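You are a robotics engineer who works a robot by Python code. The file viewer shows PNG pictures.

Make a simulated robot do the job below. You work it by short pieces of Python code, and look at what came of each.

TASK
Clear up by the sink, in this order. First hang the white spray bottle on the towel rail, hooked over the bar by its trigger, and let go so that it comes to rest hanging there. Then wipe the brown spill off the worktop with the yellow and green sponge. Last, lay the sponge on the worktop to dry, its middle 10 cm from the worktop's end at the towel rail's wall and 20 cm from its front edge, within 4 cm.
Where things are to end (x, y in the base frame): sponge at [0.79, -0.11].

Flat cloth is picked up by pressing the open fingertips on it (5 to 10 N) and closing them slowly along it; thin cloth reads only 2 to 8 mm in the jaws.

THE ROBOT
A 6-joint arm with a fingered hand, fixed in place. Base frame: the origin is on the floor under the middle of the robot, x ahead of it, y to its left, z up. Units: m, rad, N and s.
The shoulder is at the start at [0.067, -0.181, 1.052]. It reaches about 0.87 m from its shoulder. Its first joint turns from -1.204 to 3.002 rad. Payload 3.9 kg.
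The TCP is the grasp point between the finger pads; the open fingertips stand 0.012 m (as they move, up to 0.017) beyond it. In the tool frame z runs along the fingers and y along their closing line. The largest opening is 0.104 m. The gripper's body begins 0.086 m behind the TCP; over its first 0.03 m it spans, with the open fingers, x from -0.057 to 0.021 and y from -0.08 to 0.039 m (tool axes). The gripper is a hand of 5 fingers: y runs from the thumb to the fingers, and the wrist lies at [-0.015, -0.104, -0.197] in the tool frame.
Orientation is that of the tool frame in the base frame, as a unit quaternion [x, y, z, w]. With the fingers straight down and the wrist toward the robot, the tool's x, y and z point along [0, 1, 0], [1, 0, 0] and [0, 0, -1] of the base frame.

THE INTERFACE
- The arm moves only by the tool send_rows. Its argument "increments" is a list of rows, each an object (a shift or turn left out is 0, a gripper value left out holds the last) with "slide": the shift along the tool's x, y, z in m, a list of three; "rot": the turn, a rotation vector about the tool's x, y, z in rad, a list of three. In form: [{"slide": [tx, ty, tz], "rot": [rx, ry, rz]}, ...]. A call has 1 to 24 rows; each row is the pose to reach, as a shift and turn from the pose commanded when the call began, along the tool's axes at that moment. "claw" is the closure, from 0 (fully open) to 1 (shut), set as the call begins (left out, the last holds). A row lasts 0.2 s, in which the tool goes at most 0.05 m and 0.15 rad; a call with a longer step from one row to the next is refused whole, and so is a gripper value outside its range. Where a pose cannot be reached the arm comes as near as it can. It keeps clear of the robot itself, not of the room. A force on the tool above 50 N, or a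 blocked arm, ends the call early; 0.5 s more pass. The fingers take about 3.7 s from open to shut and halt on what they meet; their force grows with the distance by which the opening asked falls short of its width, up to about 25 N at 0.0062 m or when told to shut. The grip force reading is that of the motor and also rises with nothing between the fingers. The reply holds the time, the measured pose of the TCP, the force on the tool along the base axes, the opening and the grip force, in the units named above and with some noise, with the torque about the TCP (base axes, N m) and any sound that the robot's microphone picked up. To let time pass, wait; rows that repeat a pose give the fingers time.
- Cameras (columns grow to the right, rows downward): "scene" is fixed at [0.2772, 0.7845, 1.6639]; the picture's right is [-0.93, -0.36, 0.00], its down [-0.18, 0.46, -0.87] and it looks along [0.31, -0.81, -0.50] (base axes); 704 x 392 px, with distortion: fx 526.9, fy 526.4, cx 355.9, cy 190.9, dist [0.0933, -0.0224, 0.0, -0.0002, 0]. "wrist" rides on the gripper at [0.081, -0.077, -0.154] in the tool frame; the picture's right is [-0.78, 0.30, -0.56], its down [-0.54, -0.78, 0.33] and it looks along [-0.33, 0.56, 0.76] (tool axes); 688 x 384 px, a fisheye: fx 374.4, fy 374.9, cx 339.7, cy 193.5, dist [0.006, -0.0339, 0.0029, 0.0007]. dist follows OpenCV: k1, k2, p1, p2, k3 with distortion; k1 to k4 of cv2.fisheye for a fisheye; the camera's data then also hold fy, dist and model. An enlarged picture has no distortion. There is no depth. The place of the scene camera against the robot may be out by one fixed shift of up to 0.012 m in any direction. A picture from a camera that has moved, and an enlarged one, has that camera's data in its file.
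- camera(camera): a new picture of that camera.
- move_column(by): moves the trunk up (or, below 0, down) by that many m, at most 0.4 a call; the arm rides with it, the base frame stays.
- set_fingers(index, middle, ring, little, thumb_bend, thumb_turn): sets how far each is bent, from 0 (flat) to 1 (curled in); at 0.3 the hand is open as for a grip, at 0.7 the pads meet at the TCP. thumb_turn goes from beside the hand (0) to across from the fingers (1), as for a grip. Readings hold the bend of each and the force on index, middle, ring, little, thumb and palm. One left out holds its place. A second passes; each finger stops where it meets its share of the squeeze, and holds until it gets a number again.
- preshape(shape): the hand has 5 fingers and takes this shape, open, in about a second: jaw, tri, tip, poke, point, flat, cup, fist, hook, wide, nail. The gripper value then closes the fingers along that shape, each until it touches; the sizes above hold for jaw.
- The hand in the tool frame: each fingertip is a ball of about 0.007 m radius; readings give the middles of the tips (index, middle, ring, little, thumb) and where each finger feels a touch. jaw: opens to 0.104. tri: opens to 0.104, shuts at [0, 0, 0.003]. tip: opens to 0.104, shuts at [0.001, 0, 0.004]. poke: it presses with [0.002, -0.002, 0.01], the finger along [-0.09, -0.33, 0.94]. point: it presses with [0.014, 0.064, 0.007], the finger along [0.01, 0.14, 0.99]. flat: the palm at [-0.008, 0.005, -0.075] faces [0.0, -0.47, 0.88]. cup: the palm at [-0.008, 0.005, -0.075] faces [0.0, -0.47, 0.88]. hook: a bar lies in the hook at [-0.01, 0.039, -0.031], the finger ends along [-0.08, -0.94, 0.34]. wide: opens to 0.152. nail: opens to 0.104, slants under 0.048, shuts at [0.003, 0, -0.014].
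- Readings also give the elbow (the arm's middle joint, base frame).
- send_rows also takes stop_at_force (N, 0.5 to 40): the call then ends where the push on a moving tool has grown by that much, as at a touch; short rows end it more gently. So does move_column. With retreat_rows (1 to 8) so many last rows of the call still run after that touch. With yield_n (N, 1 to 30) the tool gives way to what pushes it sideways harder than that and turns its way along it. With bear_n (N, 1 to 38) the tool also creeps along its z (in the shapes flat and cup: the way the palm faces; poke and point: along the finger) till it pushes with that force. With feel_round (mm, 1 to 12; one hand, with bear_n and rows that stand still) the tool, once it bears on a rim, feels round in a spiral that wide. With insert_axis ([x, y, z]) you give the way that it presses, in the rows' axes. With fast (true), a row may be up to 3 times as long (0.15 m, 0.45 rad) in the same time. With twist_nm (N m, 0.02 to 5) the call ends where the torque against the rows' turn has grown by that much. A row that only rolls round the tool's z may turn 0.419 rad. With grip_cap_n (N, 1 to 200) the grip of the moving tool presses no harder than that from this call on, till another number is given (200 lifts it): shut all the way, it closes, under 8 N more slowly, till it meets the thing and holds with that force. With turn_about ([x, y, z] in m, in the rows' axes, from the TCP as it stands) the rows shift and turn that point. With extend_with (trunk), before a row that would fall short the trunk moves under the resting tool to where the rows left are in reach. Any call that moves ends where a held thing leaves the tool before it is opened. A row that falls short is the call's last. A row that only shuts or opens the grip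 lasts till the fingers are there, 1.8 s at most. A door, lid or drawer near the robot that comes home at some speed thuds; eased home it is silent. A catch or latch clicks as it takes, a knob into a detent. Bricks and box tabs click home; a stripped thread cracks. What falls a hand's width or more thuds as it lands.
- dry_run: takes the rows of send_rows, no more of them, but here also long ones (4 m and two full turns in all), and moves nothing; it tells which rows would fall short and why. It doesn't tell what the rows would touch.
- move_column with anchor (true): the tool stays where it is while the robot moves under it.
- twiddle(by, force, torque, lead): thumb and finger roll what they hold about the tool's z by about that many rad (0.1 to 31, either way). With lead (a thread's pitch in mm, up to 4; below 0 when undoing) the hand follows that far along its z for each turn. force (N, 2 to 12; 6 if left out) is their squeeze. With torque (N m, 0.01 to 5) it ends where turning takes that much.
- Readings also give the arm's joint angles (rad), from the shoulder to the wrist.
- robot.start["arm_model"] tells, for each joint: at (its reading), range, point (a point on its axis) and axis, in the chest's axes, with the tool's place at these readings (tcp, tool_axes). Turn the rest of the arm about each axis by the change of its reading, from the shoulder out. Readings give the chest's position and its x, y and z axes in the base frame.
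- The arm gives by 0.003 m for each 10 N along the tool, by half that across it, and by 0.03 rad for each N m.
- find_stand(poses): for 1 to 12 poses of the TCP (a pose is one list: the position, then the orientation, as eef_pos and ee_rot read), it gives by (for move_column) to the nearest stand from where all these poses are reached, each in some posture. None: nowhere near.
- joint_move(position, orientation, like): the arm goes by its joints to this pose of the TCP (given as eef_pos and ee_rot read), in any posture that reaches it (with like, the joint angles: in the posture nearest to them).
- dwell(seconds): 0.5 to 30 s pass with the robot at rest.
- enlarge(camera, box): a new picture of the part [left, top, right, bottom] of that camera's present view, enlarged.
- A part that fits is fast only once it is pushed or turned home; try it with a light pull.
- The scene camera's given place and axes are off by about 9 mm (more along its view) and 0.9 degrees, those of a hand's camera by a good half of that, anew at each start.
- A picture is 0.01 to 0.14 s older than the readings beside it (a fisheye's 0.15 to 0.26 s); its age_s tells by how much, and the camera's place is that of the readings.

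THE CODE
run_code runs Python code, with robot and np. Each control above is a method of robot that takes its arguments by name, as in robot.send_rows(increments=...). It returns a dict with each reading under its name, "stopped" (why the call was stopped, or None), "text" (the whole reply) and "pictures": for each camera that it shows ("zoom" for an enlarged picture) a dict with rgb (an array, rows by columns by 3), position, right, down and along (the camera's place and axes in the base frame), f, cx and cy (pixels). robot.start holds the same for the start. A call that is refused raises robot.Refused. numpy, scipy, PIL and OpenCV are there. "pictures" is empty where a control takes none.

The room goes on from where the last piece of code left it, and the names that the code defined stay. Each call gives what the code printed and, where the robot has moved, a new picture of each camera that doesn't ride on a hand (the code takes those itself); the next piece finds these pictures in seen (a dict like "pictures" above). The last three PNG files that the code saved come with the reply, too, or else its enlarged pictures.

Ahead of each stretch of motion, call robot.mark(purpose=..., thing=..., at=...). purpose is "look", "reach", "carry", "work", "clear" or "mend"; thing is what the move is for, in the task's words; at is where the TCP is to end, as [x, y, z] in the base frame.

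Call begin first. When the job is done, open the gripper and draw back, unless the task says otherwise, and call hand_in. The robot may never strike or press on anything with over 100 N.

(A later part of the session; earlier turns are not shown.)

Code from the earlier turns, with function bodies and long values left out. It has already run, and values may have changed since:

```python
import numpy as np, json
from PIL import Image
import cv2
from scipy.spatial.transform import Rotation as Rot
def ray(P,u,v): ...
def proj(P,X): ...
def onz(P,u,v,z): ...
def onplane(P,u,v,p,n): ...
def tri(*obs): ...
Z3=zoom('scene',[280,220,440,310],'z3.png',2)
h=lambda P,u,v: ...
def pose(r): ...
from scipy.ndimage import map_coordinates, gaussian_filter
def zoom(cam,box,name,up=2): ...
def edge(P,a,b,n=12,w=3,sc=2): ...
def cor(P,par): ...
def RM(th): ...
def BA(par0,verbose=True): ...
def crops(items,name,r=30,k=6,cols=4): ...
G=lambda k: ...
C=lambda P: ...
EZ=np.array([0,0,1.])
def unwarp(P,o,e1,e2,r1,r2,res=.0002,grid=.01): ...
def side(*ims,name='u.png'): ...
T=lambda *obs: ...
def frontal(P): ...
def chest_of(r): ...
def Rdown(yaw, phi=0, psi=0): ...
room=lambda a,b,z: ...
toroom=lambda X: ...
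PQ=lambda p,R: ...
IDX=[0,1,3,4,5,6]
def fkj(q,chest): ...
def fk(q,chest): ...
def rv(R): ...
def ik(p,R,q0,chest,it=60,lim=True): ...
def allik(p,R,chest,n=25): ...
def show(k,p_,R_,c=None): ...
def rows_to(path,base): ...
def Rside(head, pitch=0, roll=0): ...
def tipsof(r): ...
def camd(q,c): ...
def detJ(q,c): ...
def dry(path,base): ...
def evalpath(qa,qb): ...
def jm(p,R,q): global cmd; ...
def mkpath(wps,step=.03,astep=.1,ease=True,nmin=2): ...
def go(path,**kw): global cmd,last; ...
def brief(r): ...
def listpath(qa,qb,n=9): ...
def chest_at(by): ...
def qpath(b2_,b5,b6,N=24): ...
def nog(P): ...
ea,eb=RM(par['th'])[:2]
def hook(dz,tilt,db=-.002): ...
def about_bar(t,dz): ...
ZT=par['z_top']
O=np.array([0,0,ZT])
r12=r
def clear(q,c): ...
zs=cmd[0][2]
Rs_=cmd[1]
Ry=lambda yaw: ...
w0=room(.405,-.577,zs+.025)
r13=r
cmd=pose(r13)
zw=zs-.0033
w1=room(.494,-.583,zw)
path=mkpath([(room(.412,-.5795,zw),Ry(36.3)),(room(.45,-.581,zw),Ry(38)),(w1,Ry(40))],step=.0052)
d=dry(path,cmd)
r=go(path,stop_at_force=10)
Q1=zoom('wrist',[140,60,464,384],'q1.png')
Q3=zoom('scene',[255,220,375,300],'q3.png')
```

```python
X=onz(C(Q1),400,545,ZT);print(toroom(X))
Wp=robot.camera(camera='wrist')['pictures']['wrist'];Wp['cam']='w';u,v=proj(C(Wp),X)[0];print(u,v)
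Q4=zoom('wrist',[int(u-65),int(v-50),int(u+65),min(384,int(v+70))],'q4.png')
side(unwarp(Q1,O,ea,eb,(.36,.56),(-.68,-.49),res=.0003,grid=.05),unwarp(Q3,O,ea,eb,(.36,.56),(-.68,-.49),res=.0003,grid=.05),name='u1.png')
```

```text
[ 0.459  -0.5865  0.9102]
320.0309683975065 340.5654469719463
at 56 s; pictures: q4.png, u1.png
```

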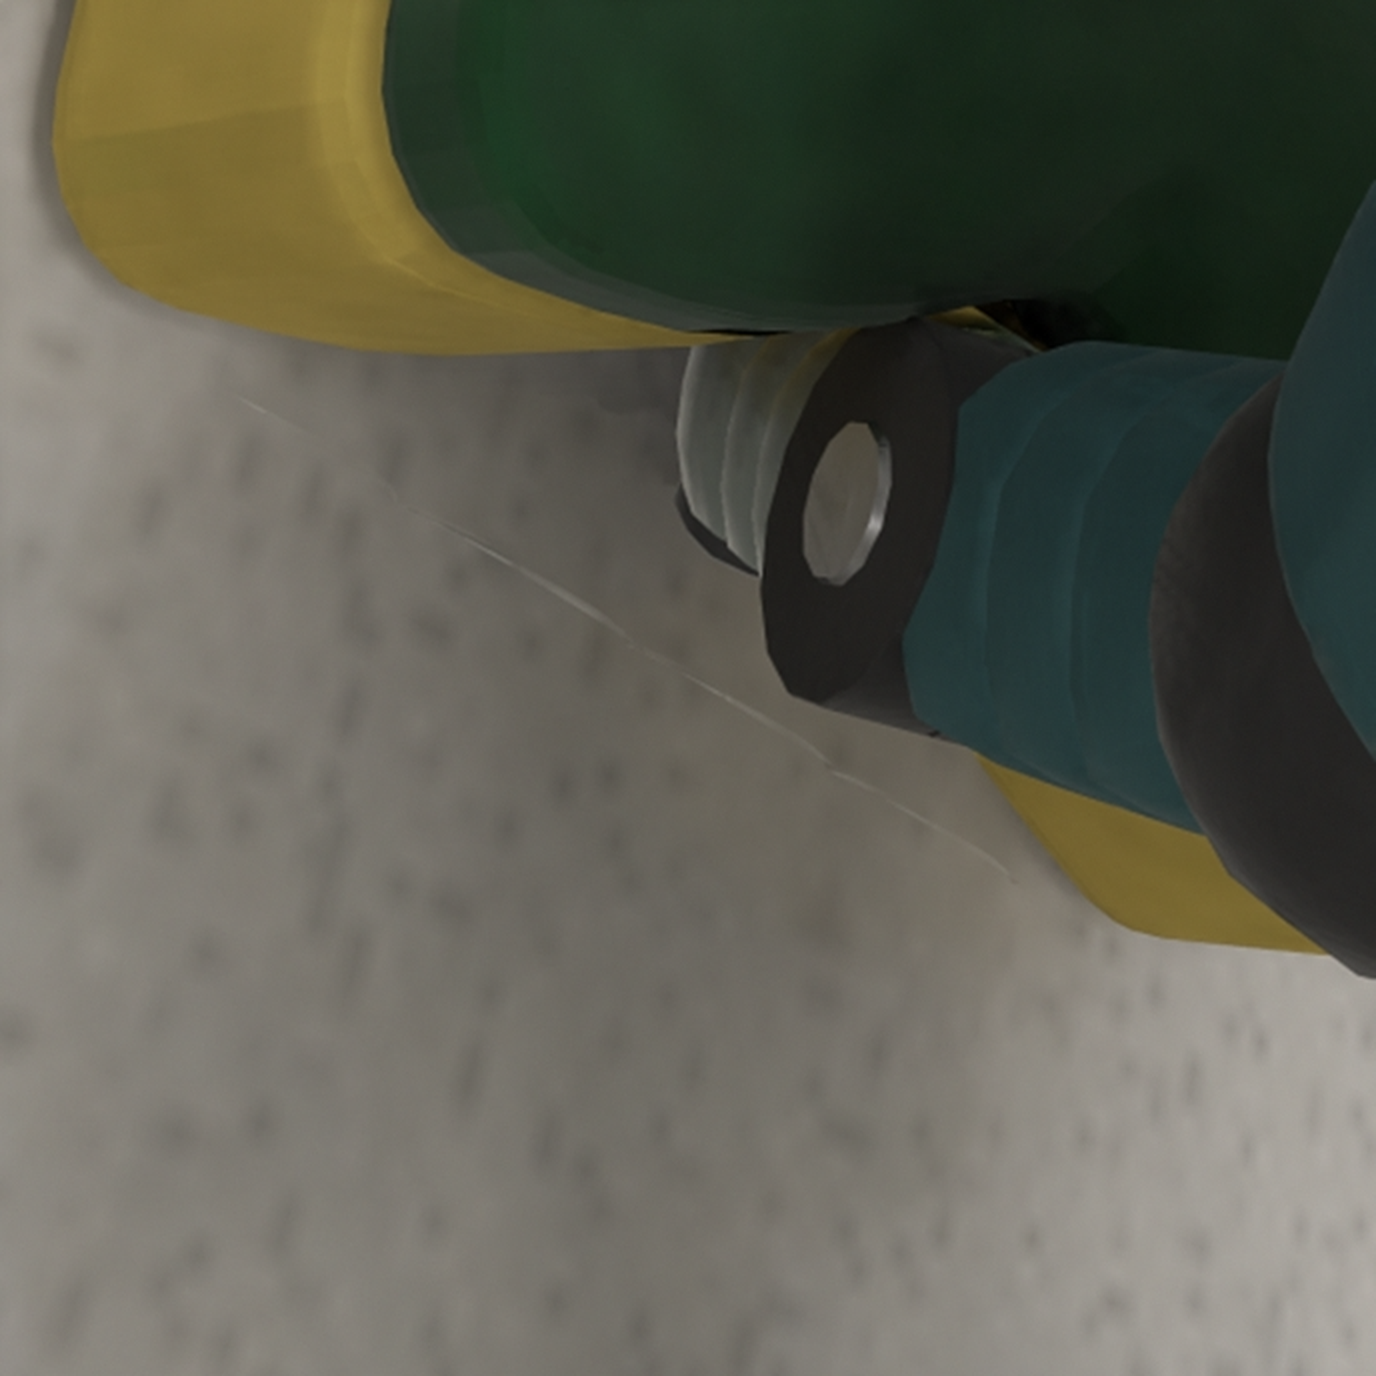

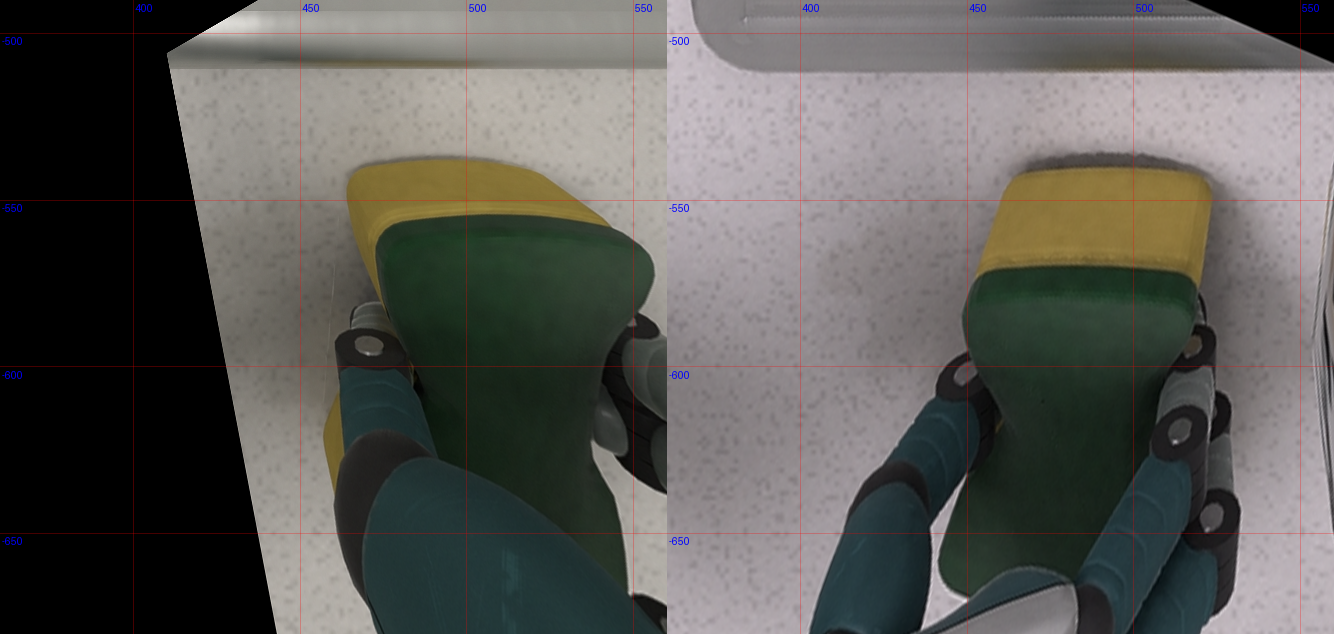

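```python
w2=room(.408,-.580,zw+.0003)
robot.mark(purpose='work',thing='brown spill',at=[float(v) for v in w2])
path=mkpath([(room(.482,-.583,zw+.0009),Ry(39.6)),(room(.45,-.582,zw+.0008),Ry(38)),(w2,Ry(36))],step=.0055)
d=dry(path,cmd);assert d.startswith('every'),d
r=go(path,stop_at_force=10);brief(r);r16=r
R1=zoom('wrist',[140,20,464,344],'r1.png')
R3=zoom('scene',[255,220,375,300],'r3.png')
side(unwarp(R1,O,ea,eb,(.36,.56),(-.68,-.49),res=.0003,grid=.05),unwarp(R3,O,ea,eb,(.36,.56),(-.68,-.49),res=.0003,grid=.05),name='u1.png')
```

```text
time: 60.8
eef_pos: [0.7, -0.1184, 0.9237]
ee_rot: [0.445, 0.889, -0.012, 0.108]
contact_force: [1.1, 0.7, 1.8]
moment: [0.01, -0.03, -0.03]
finger_gap: 0.0295
gripper_force: 4.4
bend: [0.57, 0.57, 1.0, 1.0, 0.61, 1.0]
finger forces: [0.0, 0.0, 0.0, 0.0, 0.6, 0.1]
fingertips: [[0.0076, 0.0239, 0.0046], [-0.0078, 0.0238, 0.0035], [-0.025, -0.0038, -0.0646], [-0.0373, -0.0058, -0.0692], [-0.0002, -0.0177, 0.0015]]
touch: [-, -, -, -, [0.0037, -0.0194, 0.0125]]
joint angles: [1.152, 0.105, 0.0, 1.295, -2.77, 1.576, 2.503]
joints allow a turn about the tool's z of: [0.175, -1.047]
room [ 0.409  -0.5803  0.9237] F room [ 1.3 -0.3  1.8] stopped None
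at 61 s; pictures: scene, r1.png, r3.png, u1.png
```

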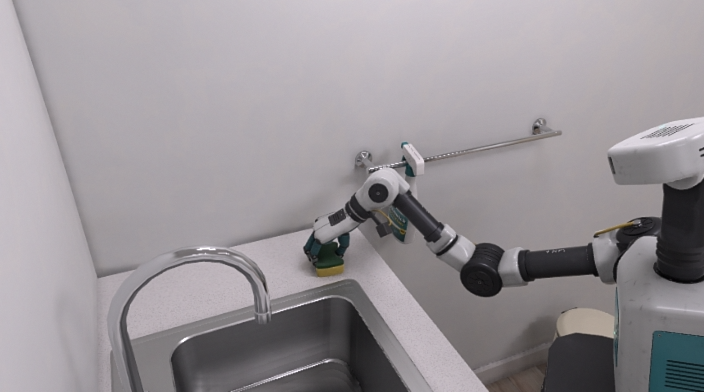

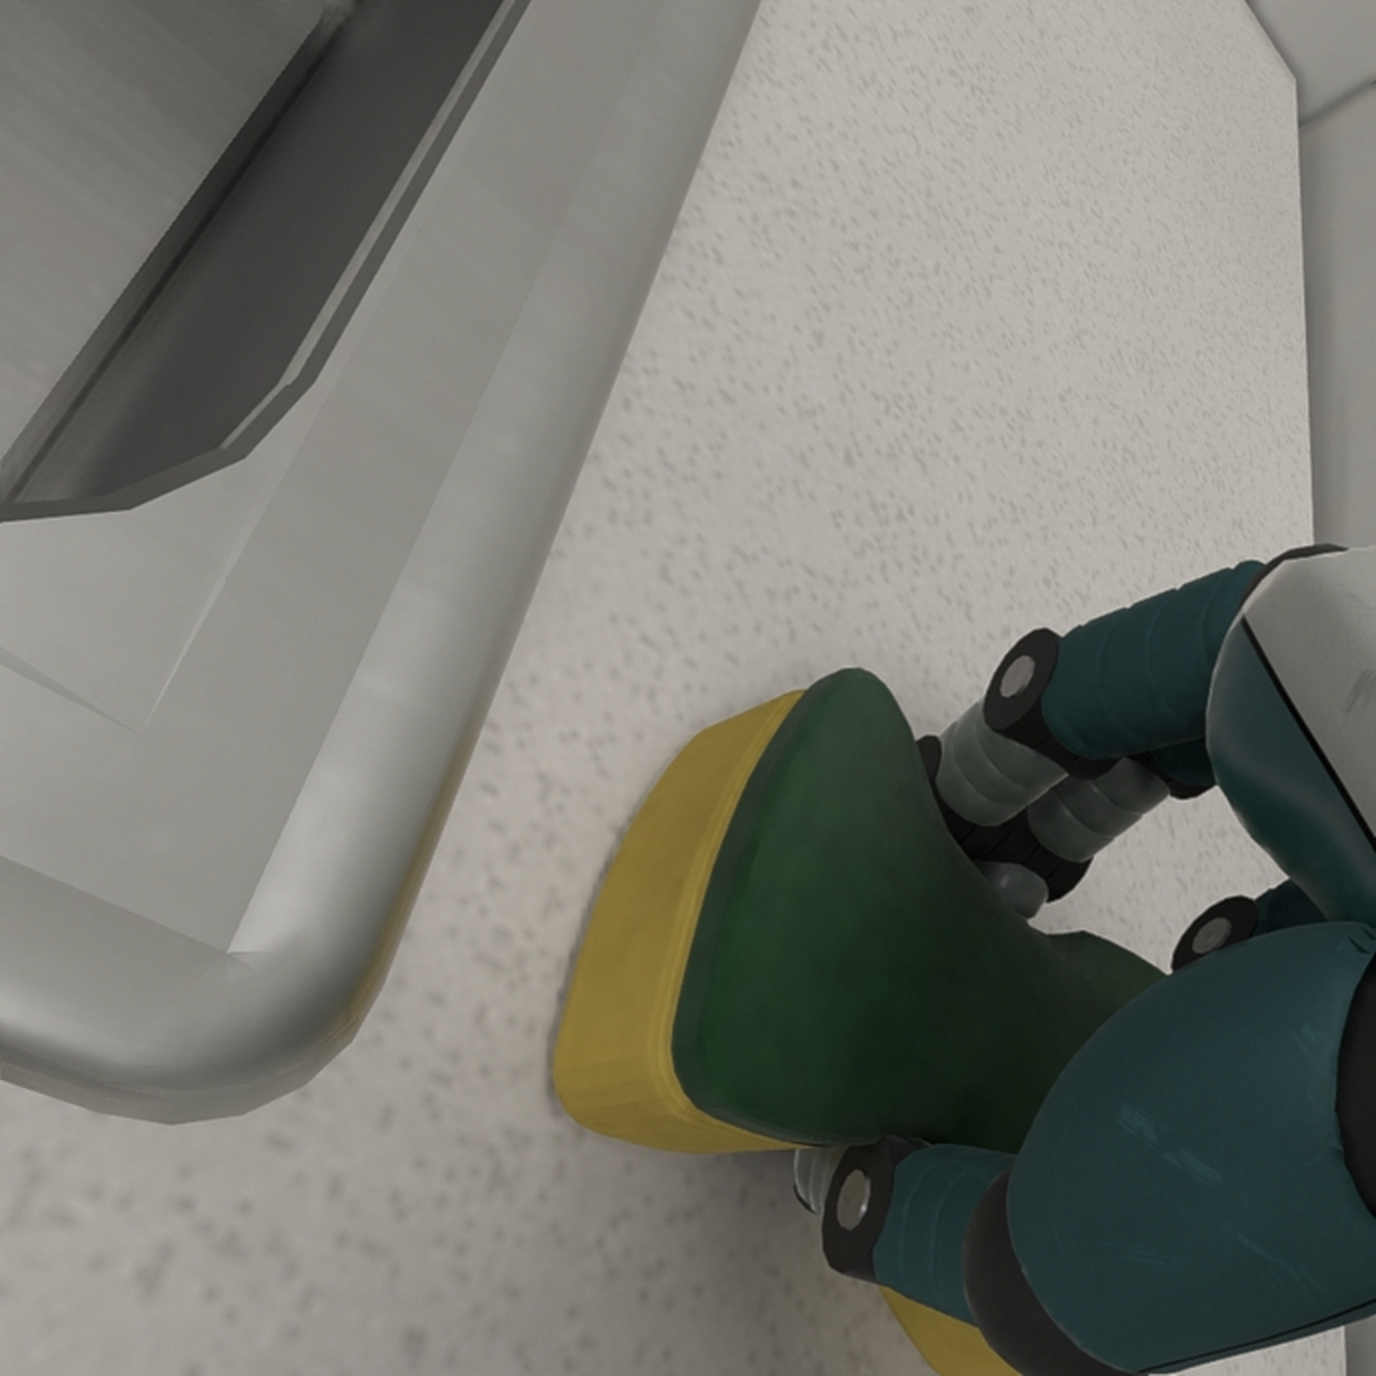

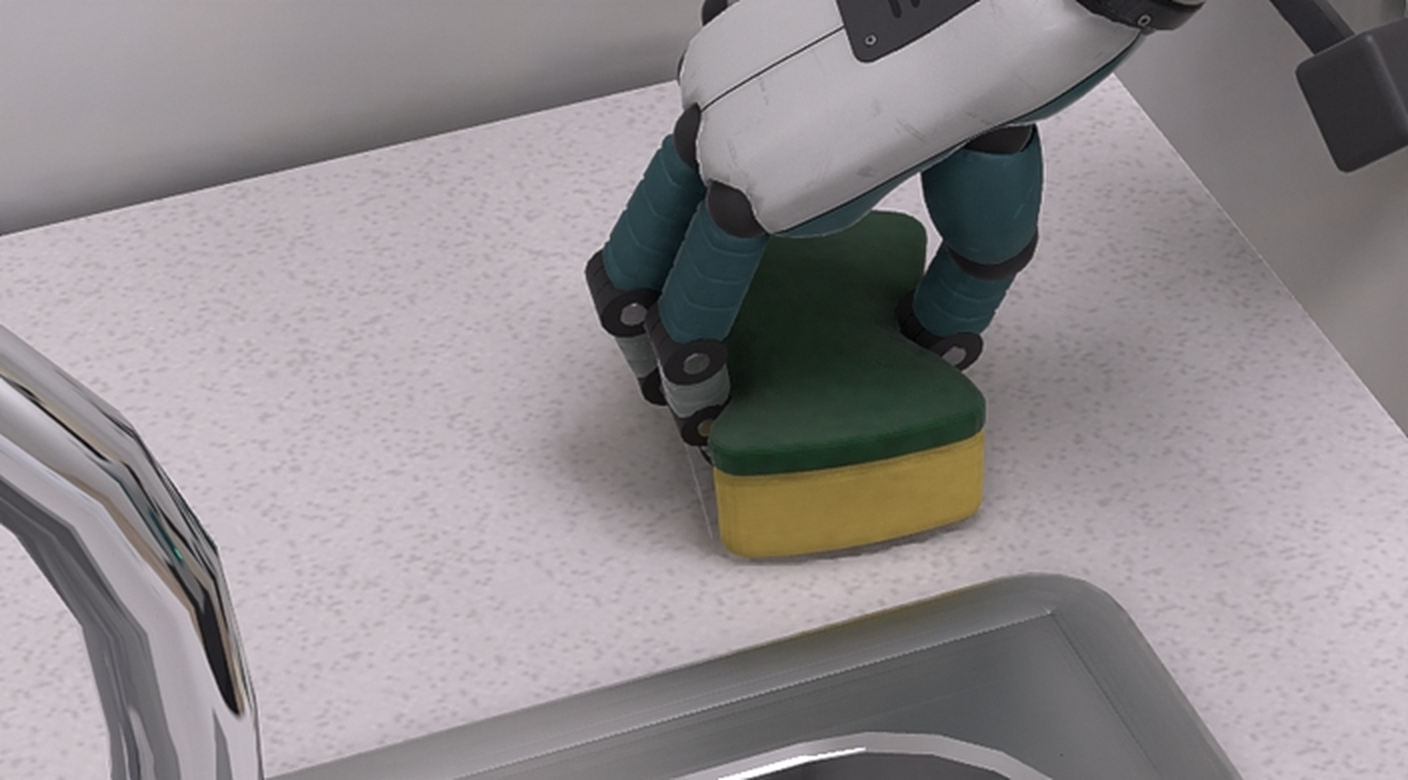

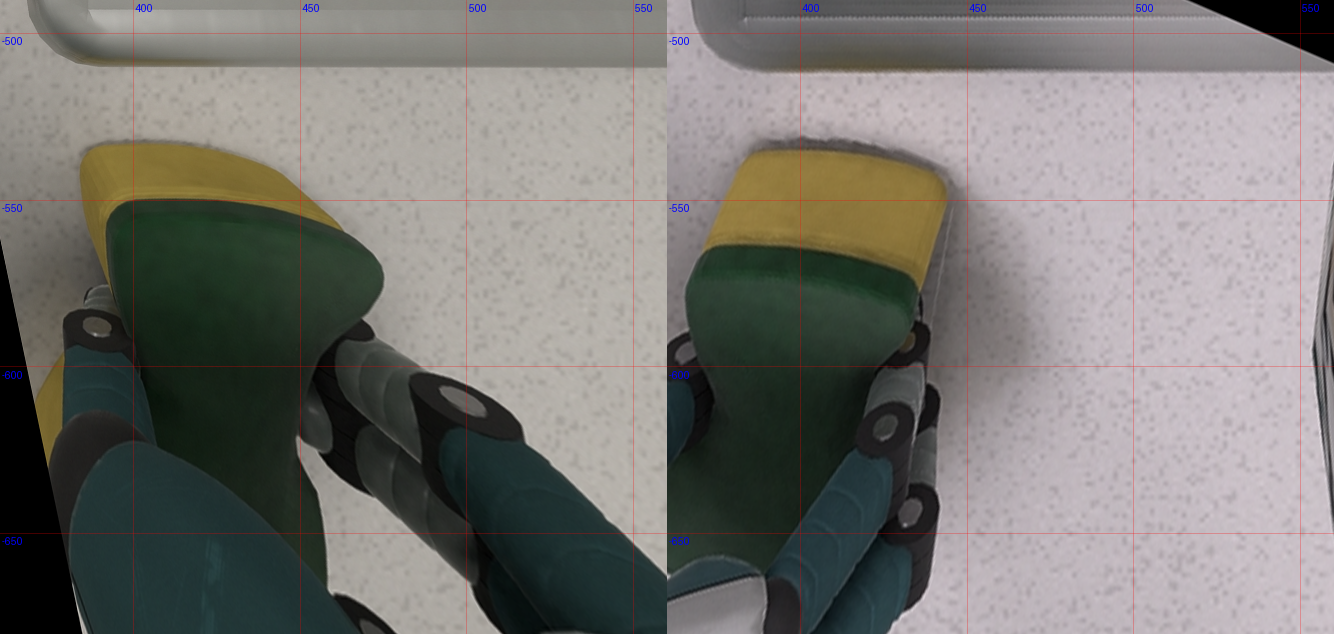

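```python
pl=room(.476,-.636,zs+.0005);Rl=Ry(35)
robot.mark(purpose='carry',thing='yellow and green sponge',at=[float(v) for v in pl])
path=mkpath([(room(.416,-.584,zs+.017),Ry(36)),(room(.45,-.61,zs+.03),Ry(35.5)),(pl+EZ*.024,Rl)],step=.014)
ch=chest_of(r16);q=np.array(r16['joint angles'])
for p_,R_ in path+[(pl,Rl)]:
    q,e=ik(p_,R_,q,ch);print(toroom(p_).round(3),q[IDX].round(2),round(e,3),clear(q,ch))
d=dry(path+[(pl,Rl)],cmd);assert d.startswith('every'),d
r=go(path);brief(r);r17=r
T1=zoom('wrist',[100,40,444,384],'t1.png')
T3=zoom('scene',[255,220,375,300],'t3.png')
```

```text
[ 0.41  -0.581  0.933] [ 1.17  0.11  1.28 -2.76  1.58  2.5 ] 0.0 {'head': 0.055, 'body': 0.12, 'rail': 0.045, 'wall': 0.113, 'top': 0.089}
[ 0.415 -0.583  0.944] [ 1.21  0.1   1.25 -2.77  1.58  2.5 ] 0.0 {'head': 0.059, 'body': 0.12, 'rail': 0.047, 'wall': 0.11, 'top': 0.089}
[ 0.424 -0.59   0.953] [ 1.25  0.09  1.18 -2.78  1.56  2.49] 0.0 {'head': 0.068, 'body': 0.121, 'rail': 0.048, 'wall': 0.105, 'top': 0.09}
[ 0.438 -0.6    0.958] [ 1.31  0.08  1.07 -2.79  1.51  2.48] 0.0 {'head': 0.079, 'body': 0.123, 'rail': 0.046, 'wall': 0.096, 'top': 0.091}
[ 0.451 -0.611  0.958] [ 1.37  0.08  0.94 -2.8   1.44  2.46] 0.0 {'head': 0.083, 'body': 0.125, 'rail': 0.044, 'wall': 0.085, 'top': 0.094}
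[ 0.463 -0.622  0.957] [ 1.43  0.07  0.81 -2.81  1.37  2.44] 0.0 {'head': 0.084, 'body': 0.128, 'rail': 0.042, 'wall': 0.076, 'top': 0.099}
[ 0.471 -0.631  0.955] [ 1.48  0.07  0.7  -2.81  1.31  2.42] 0.0 {'head': 0.085, 'body': 0.132, 'rail': 0.041, 'wall': 0.069, 'top': 0.104}
[ 0.476 -0.636  0.953] [ 1.51  0.07  0.61 -2.81  1.26  2.4 ] 0.0 {'head': 0.085, 'body': 0.135, 'rail': 0.041, 'wall': 0.064, 'top': 0.109}
[ 0.476 -0.636  0.929] [ 1.47  0.07  0.63 -2.8   1.23  2.39] 0.0 {'head': 0.086, 'body': 0.127, 'rail': 0.032, 'wall': 0.064, 'top': 0.095}
time: 63.7
eef_pos: [0.7884, -0.1108, 0.9503]
ee_rot: [0.452, 0.885, -0.013, 0.109]
contact_force: [-0.3, 0.3, -0.1]
moment: [0.01, -0.01, -0.03]
finger_gap: 0.0294
gripper_force: 3.0
bend: [0.55, 0.56, 1.0, 1.0, 0.6, 1.0]
finger forces: [0.0, 0.1, 0.0, 0.0, 0.0, 0.0]
fingertips: [[0.0095, 0.0262, 0.0058], [-0.0091, 0.0251, 0.0042], [-0.0249, -0.005, -0.0634], [-0.0367, -0.0059, -0.0692], [0.0003, -0.0216, 0.004]]
joint angles: [1.513, 0.059, 0.0, 0.609, -2.819, 1.262, 2.405]
joints allow a turn about the tool's z of: [0.0, -0.175]
room [ 0.4767 -0.6377  0.9503] F room [ 0.   0.4 -0.1] stopped None
at 64 s; pictures: scene, t1.png, t3.png
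```

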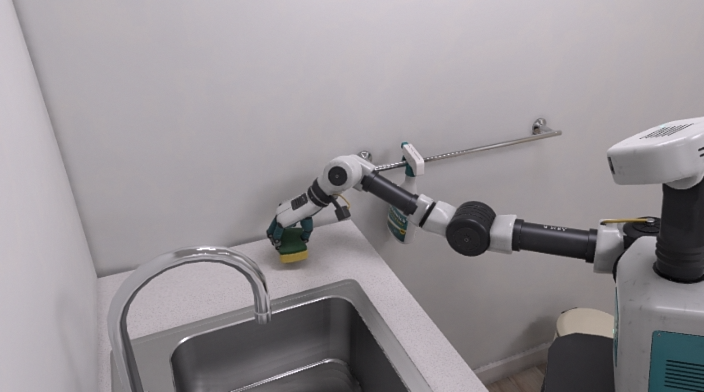

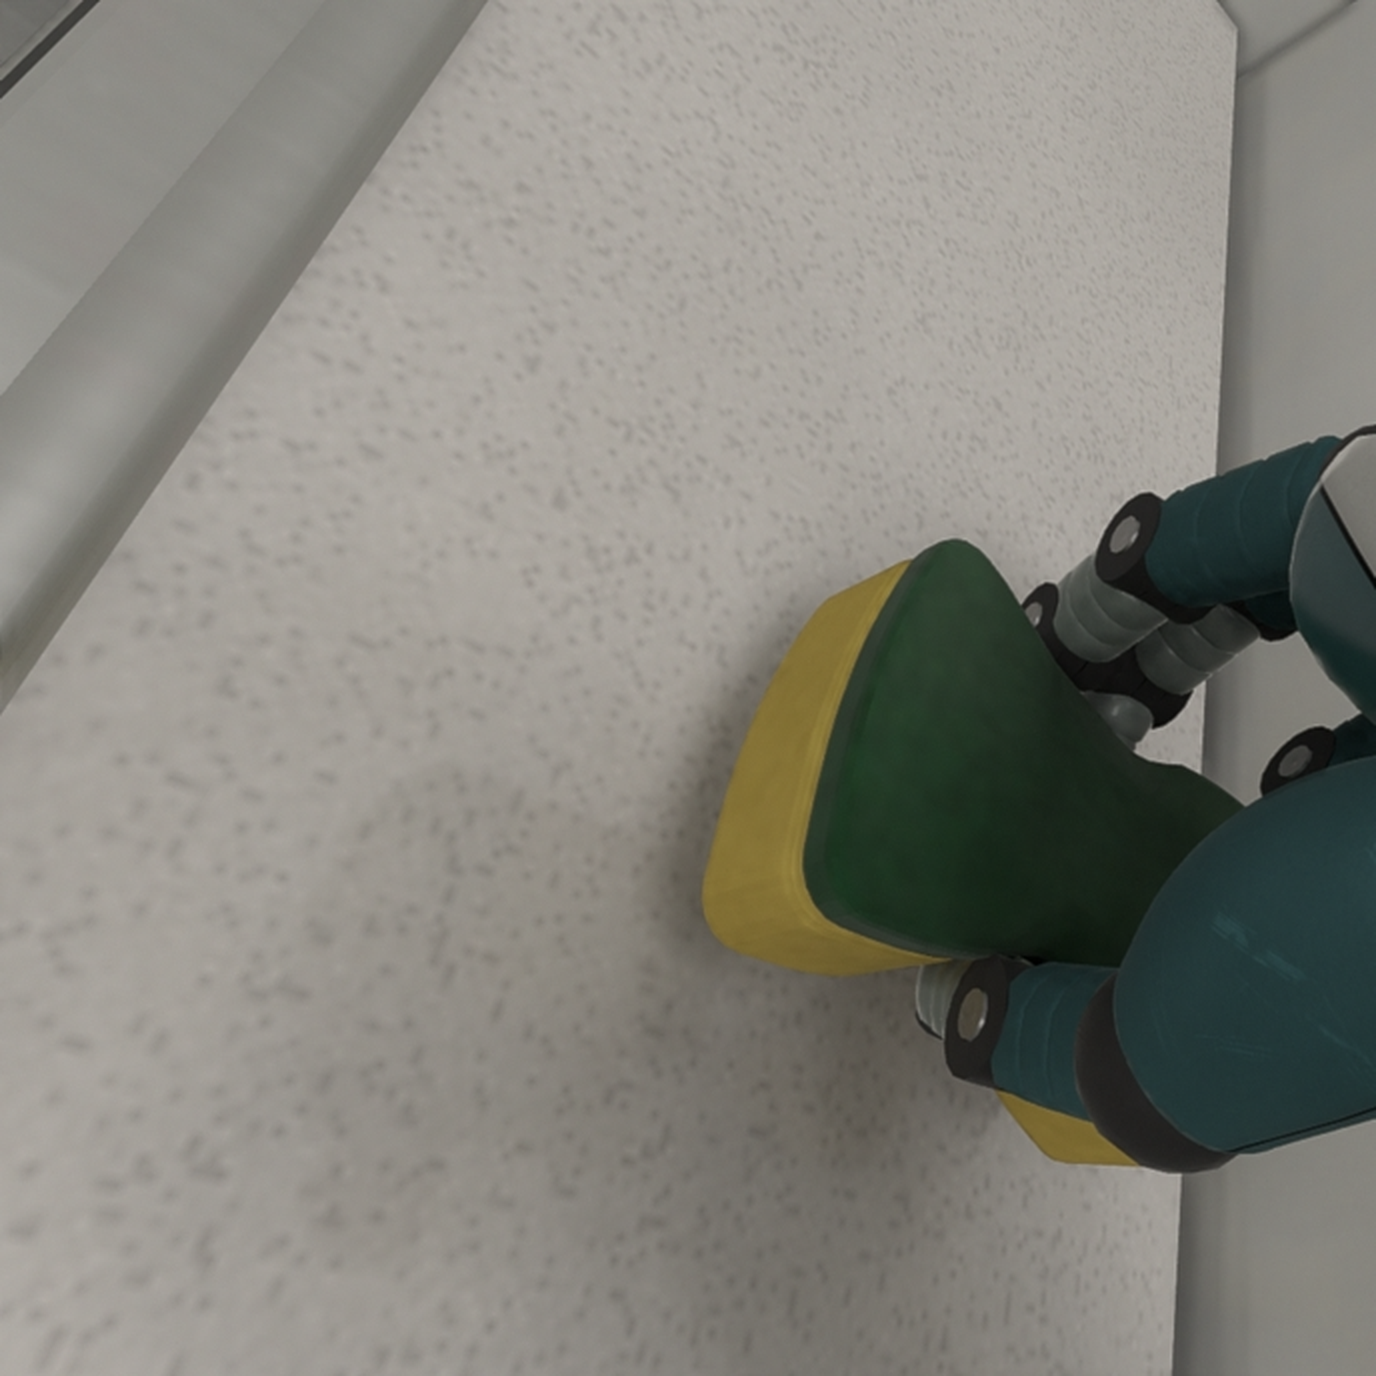

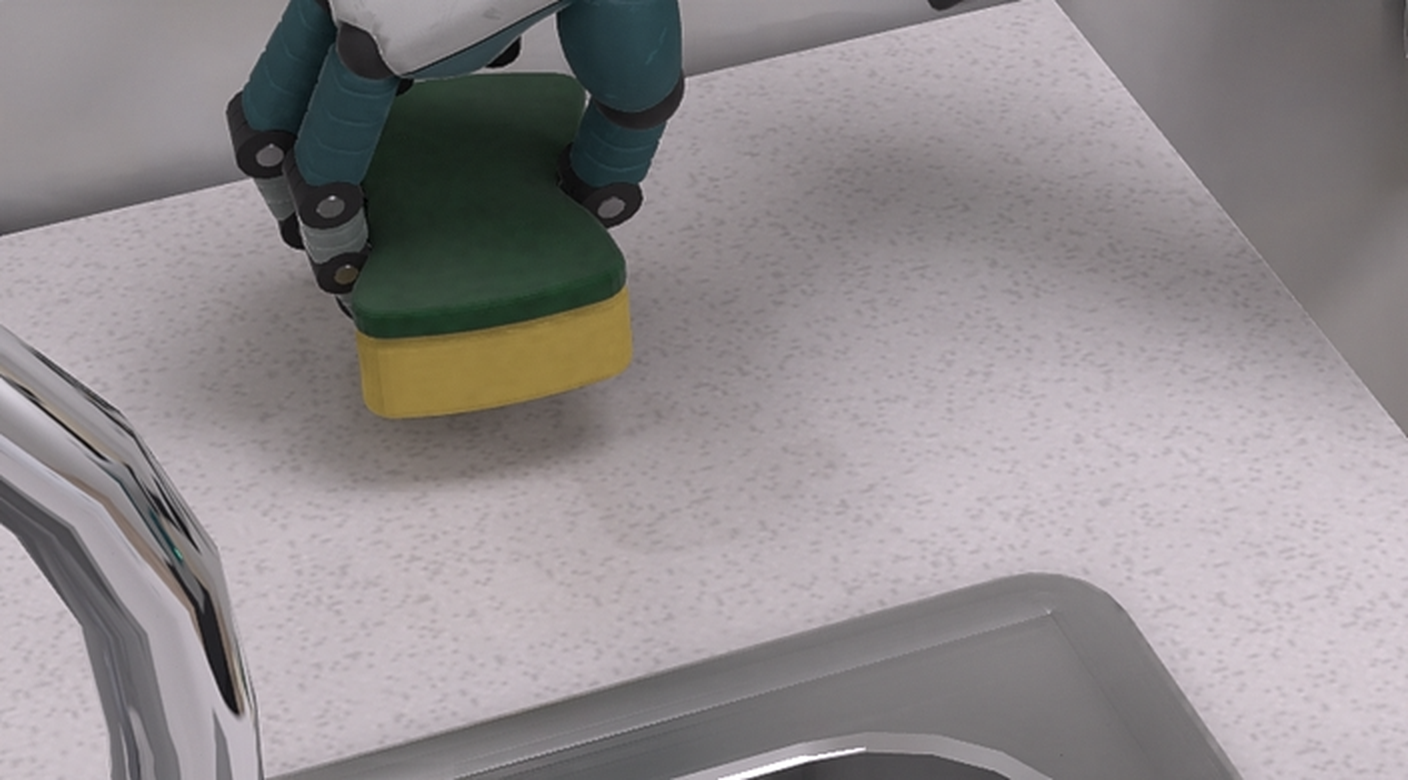

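```python
def top(P,r1=(.34,.56),r2=(-.68,-.51),res=.0004):
    s=np.arange(r1[0],r1[1],res);t=np.arange(r2[1],r2[0],-res)
    X=O+s[None,:,None]*ea+t[:,None,None]*eb
    uv=proj(C(P),X.reshape(-1,3)).reshape(len(t),len(s),2).astype(np.float32)
    return cv2.remap(P['rgb'],uv[...,0],uv[...,1],cv2.INTER_CUBIC)
def enh(P):
    a=top(P);f=gaussian_filter(a.astype(float),(4,4,0))+1
    lum=f.mean(2);l0=np.percentile(lum[60:200,150:330],50)
    L_=np.clip((lum/l0-1)*700+128,0,255);c=f[...,2]/f[...,0];c0=np.median(c[20:80,100:400]);C_=np.clip((c-c0)*3000+128,0,255)
    return np.vstack([a,np.repeat(L_[...,None],3,2),np.repeat(C_[...,None],3,2)]).astype(np.uint8),f
T4=zoom('scene',[262,236,372,298],'t4.png')
T5=zoom('wrist',[60,180,320,384],'t5.png')
ims=[enh(P) for P in (Z3,T4,T5)]
Image.fromarray(np.hstack([i[0] for i in ims])).save('u1.png')
for _,f in ims:
    print([f[int((-.51-b)/.0004),int((.448-.34)/.0004)].round(1).tolist() for b in(-.53,-.54,-.546,-.556,-.562,-.57)])
```

```text
[[199.9, 191.0, 197.6], [201.0, 191.9, 198.2], [201.8, 192.9, 199.2], [166.6, 145.1, 117.2], [160.4, 136.7, 104.8], [159.9, 135.9, 103.7]]
[[189.5, 180.6, 185.4], [188.0, 179.2, 183.9], [186.3, 177.6, 182.5], [179.0, 169.8, 173.4], [175.4, 166.8, 170.1], [172.7, 163.9, 167.1]]
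[[173.4, 168.7, 161.6], [172.8, 168.4, 161.4], [172.3, 167.9, 161.1], [164.3, 159.4, 151.8], [160.0, 155.5, 148.2], [156.3, 151.8, 143.9]]
at 64 s; pictures: t4.png, t5.png, u1.png
```

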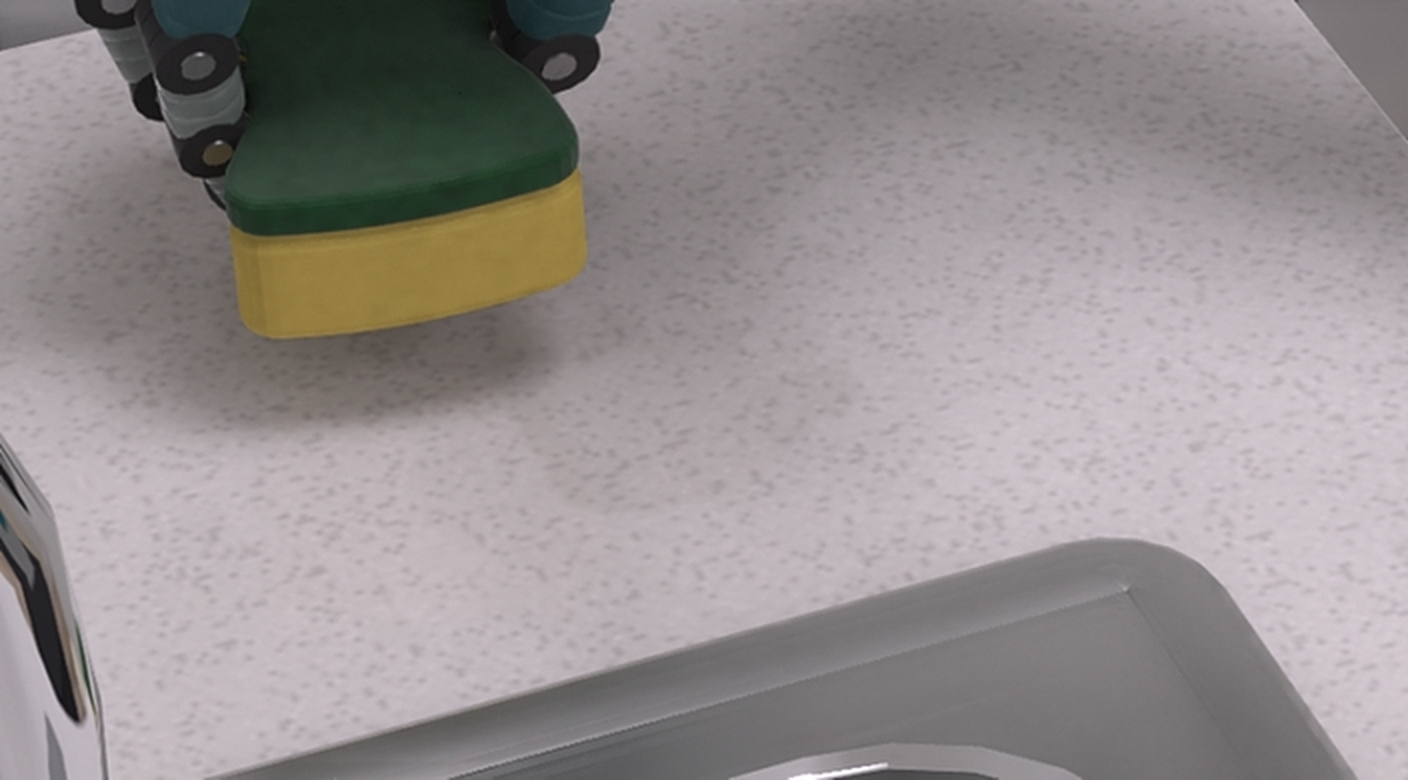

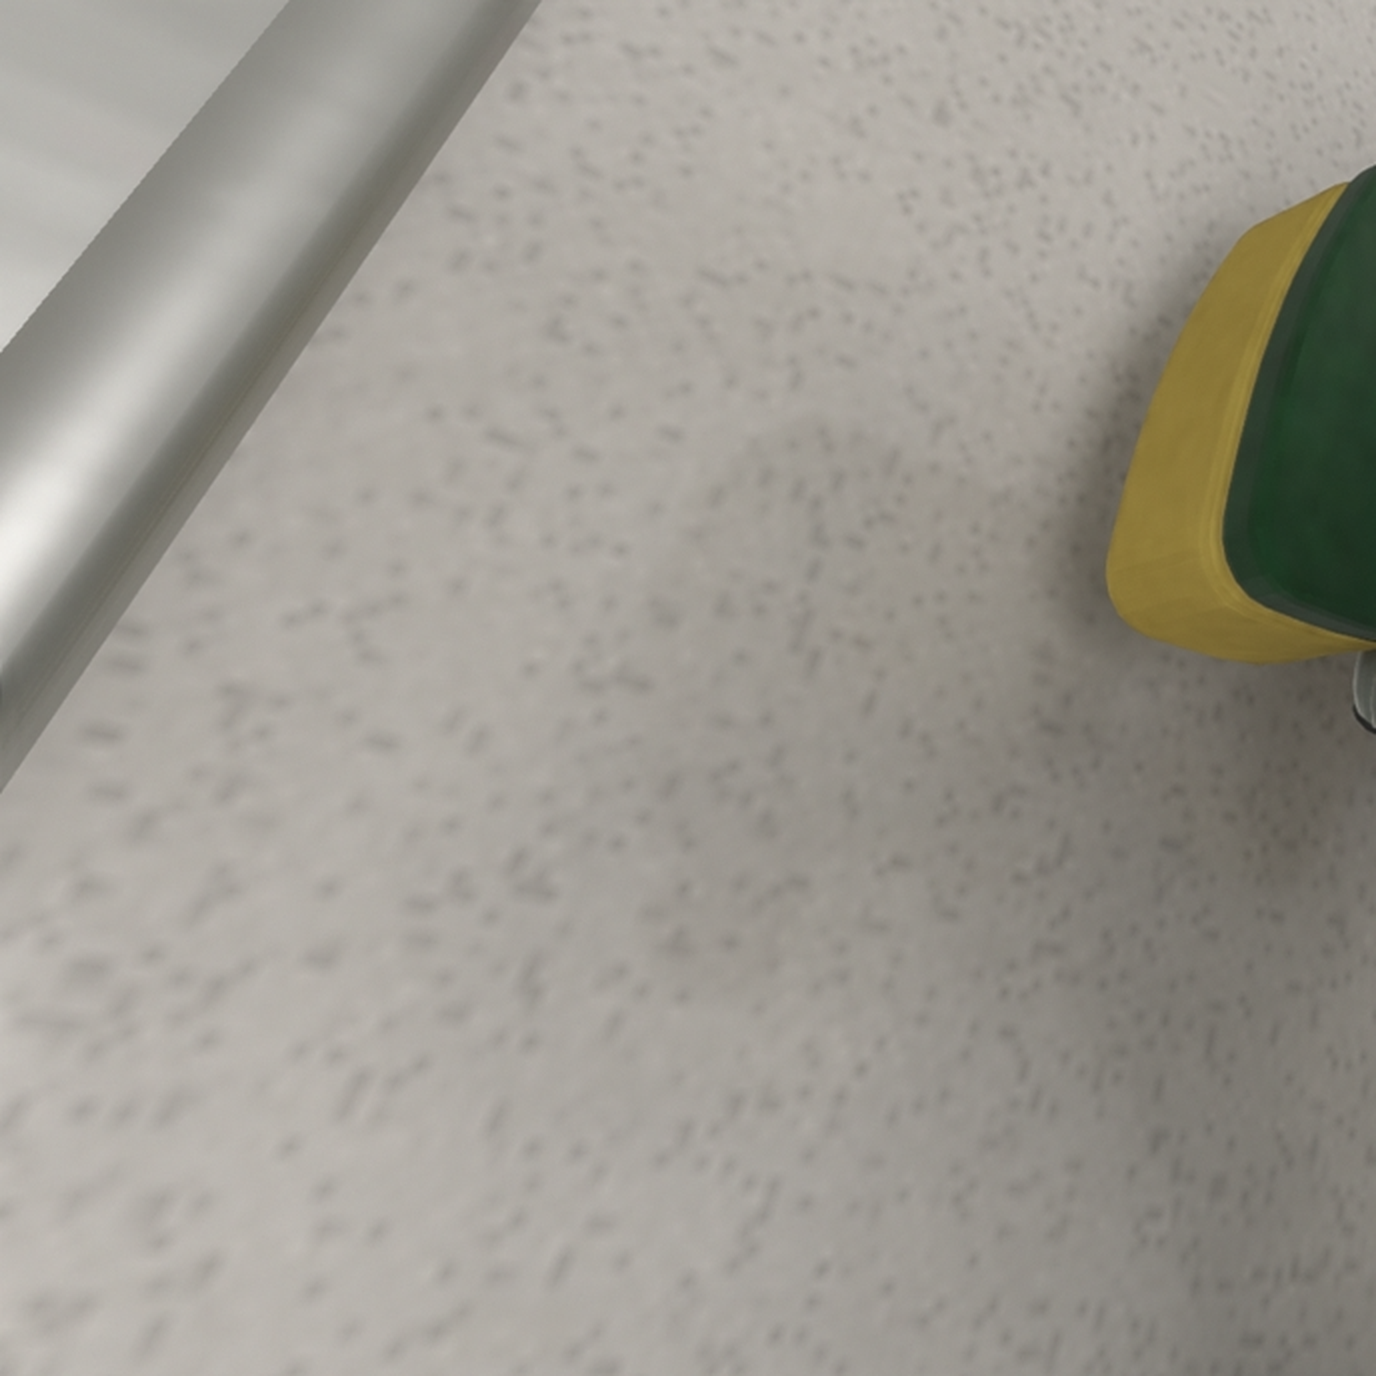

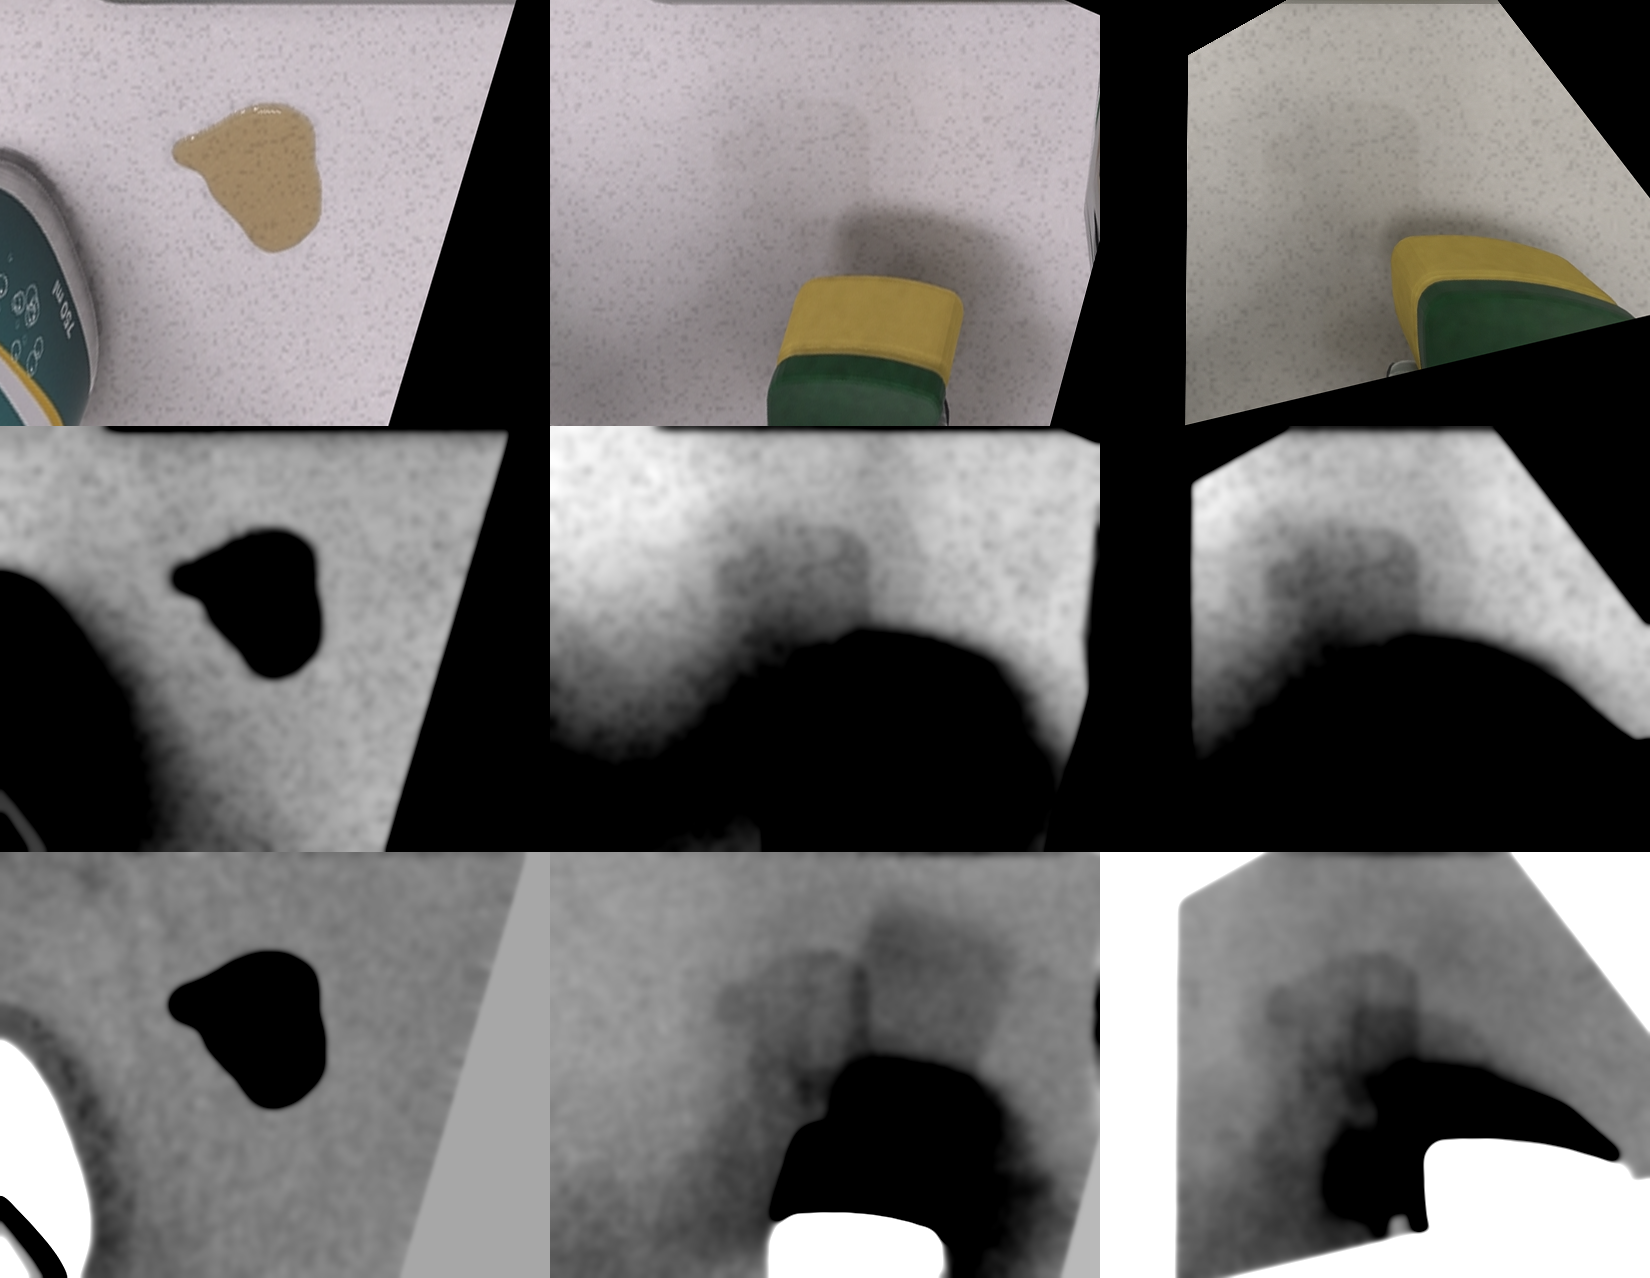

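```python
def enh2(P):
    a=top(P).astype(float)+1;l=np.log(a.mean(2));c=np.log(a[...,2]/a[...,0])
    hp=lambda x:gaussian_filter(x,5)-gaussian_filter(x,22)
    return np.vstack([np.clip(hp(l)*4000+128,0,255),np.clip(hp(c)*14000+128,0,255)]).astype(np.uint8),l,c
ims=[enh2(P) for P in (Q3,R3,T3)]
Image.fromarray(np.hstack([i[0] for i in ims])).save('u1.png')
def step(x,a0,b0,b1,w=.012):
    pr=x[int((-.51-b0)/.0004):int((-.51-b1)/.0004)].mean(0);s=.34+.0004*np.arange(len(pr))-a0
    k=(abs(s)<w)&(abs(s)>.003);A=np.stack([np.ones(k.sum()),s[k],s[k]>0],1);return round(float(np.linalg.lstsq(A,pr[k],rcond=None)[0][2]),4)
for nm,(_,l,c) in zip(('stroke1','stroke2 end','lifted'),ims):
    print(nm,'near edge',step(l,.408,-.565,-.576,.016),step(c,.408,-.565,-.576,.016),'far edge',step(l,.467,-.56,-.585),step(c,.467,-.56,-.585))
```

```text
stroke1 near edge -0.0621 -0.0214 far edge 0.0442 0.0449
stroke2 end near edge 0.0284 0.0272 far edge 0.0126 0.0138
lifted near edge -0.0604 -0.0114 far edge 0.0354 0.0159
at 64 s; pictures: u1.png
```

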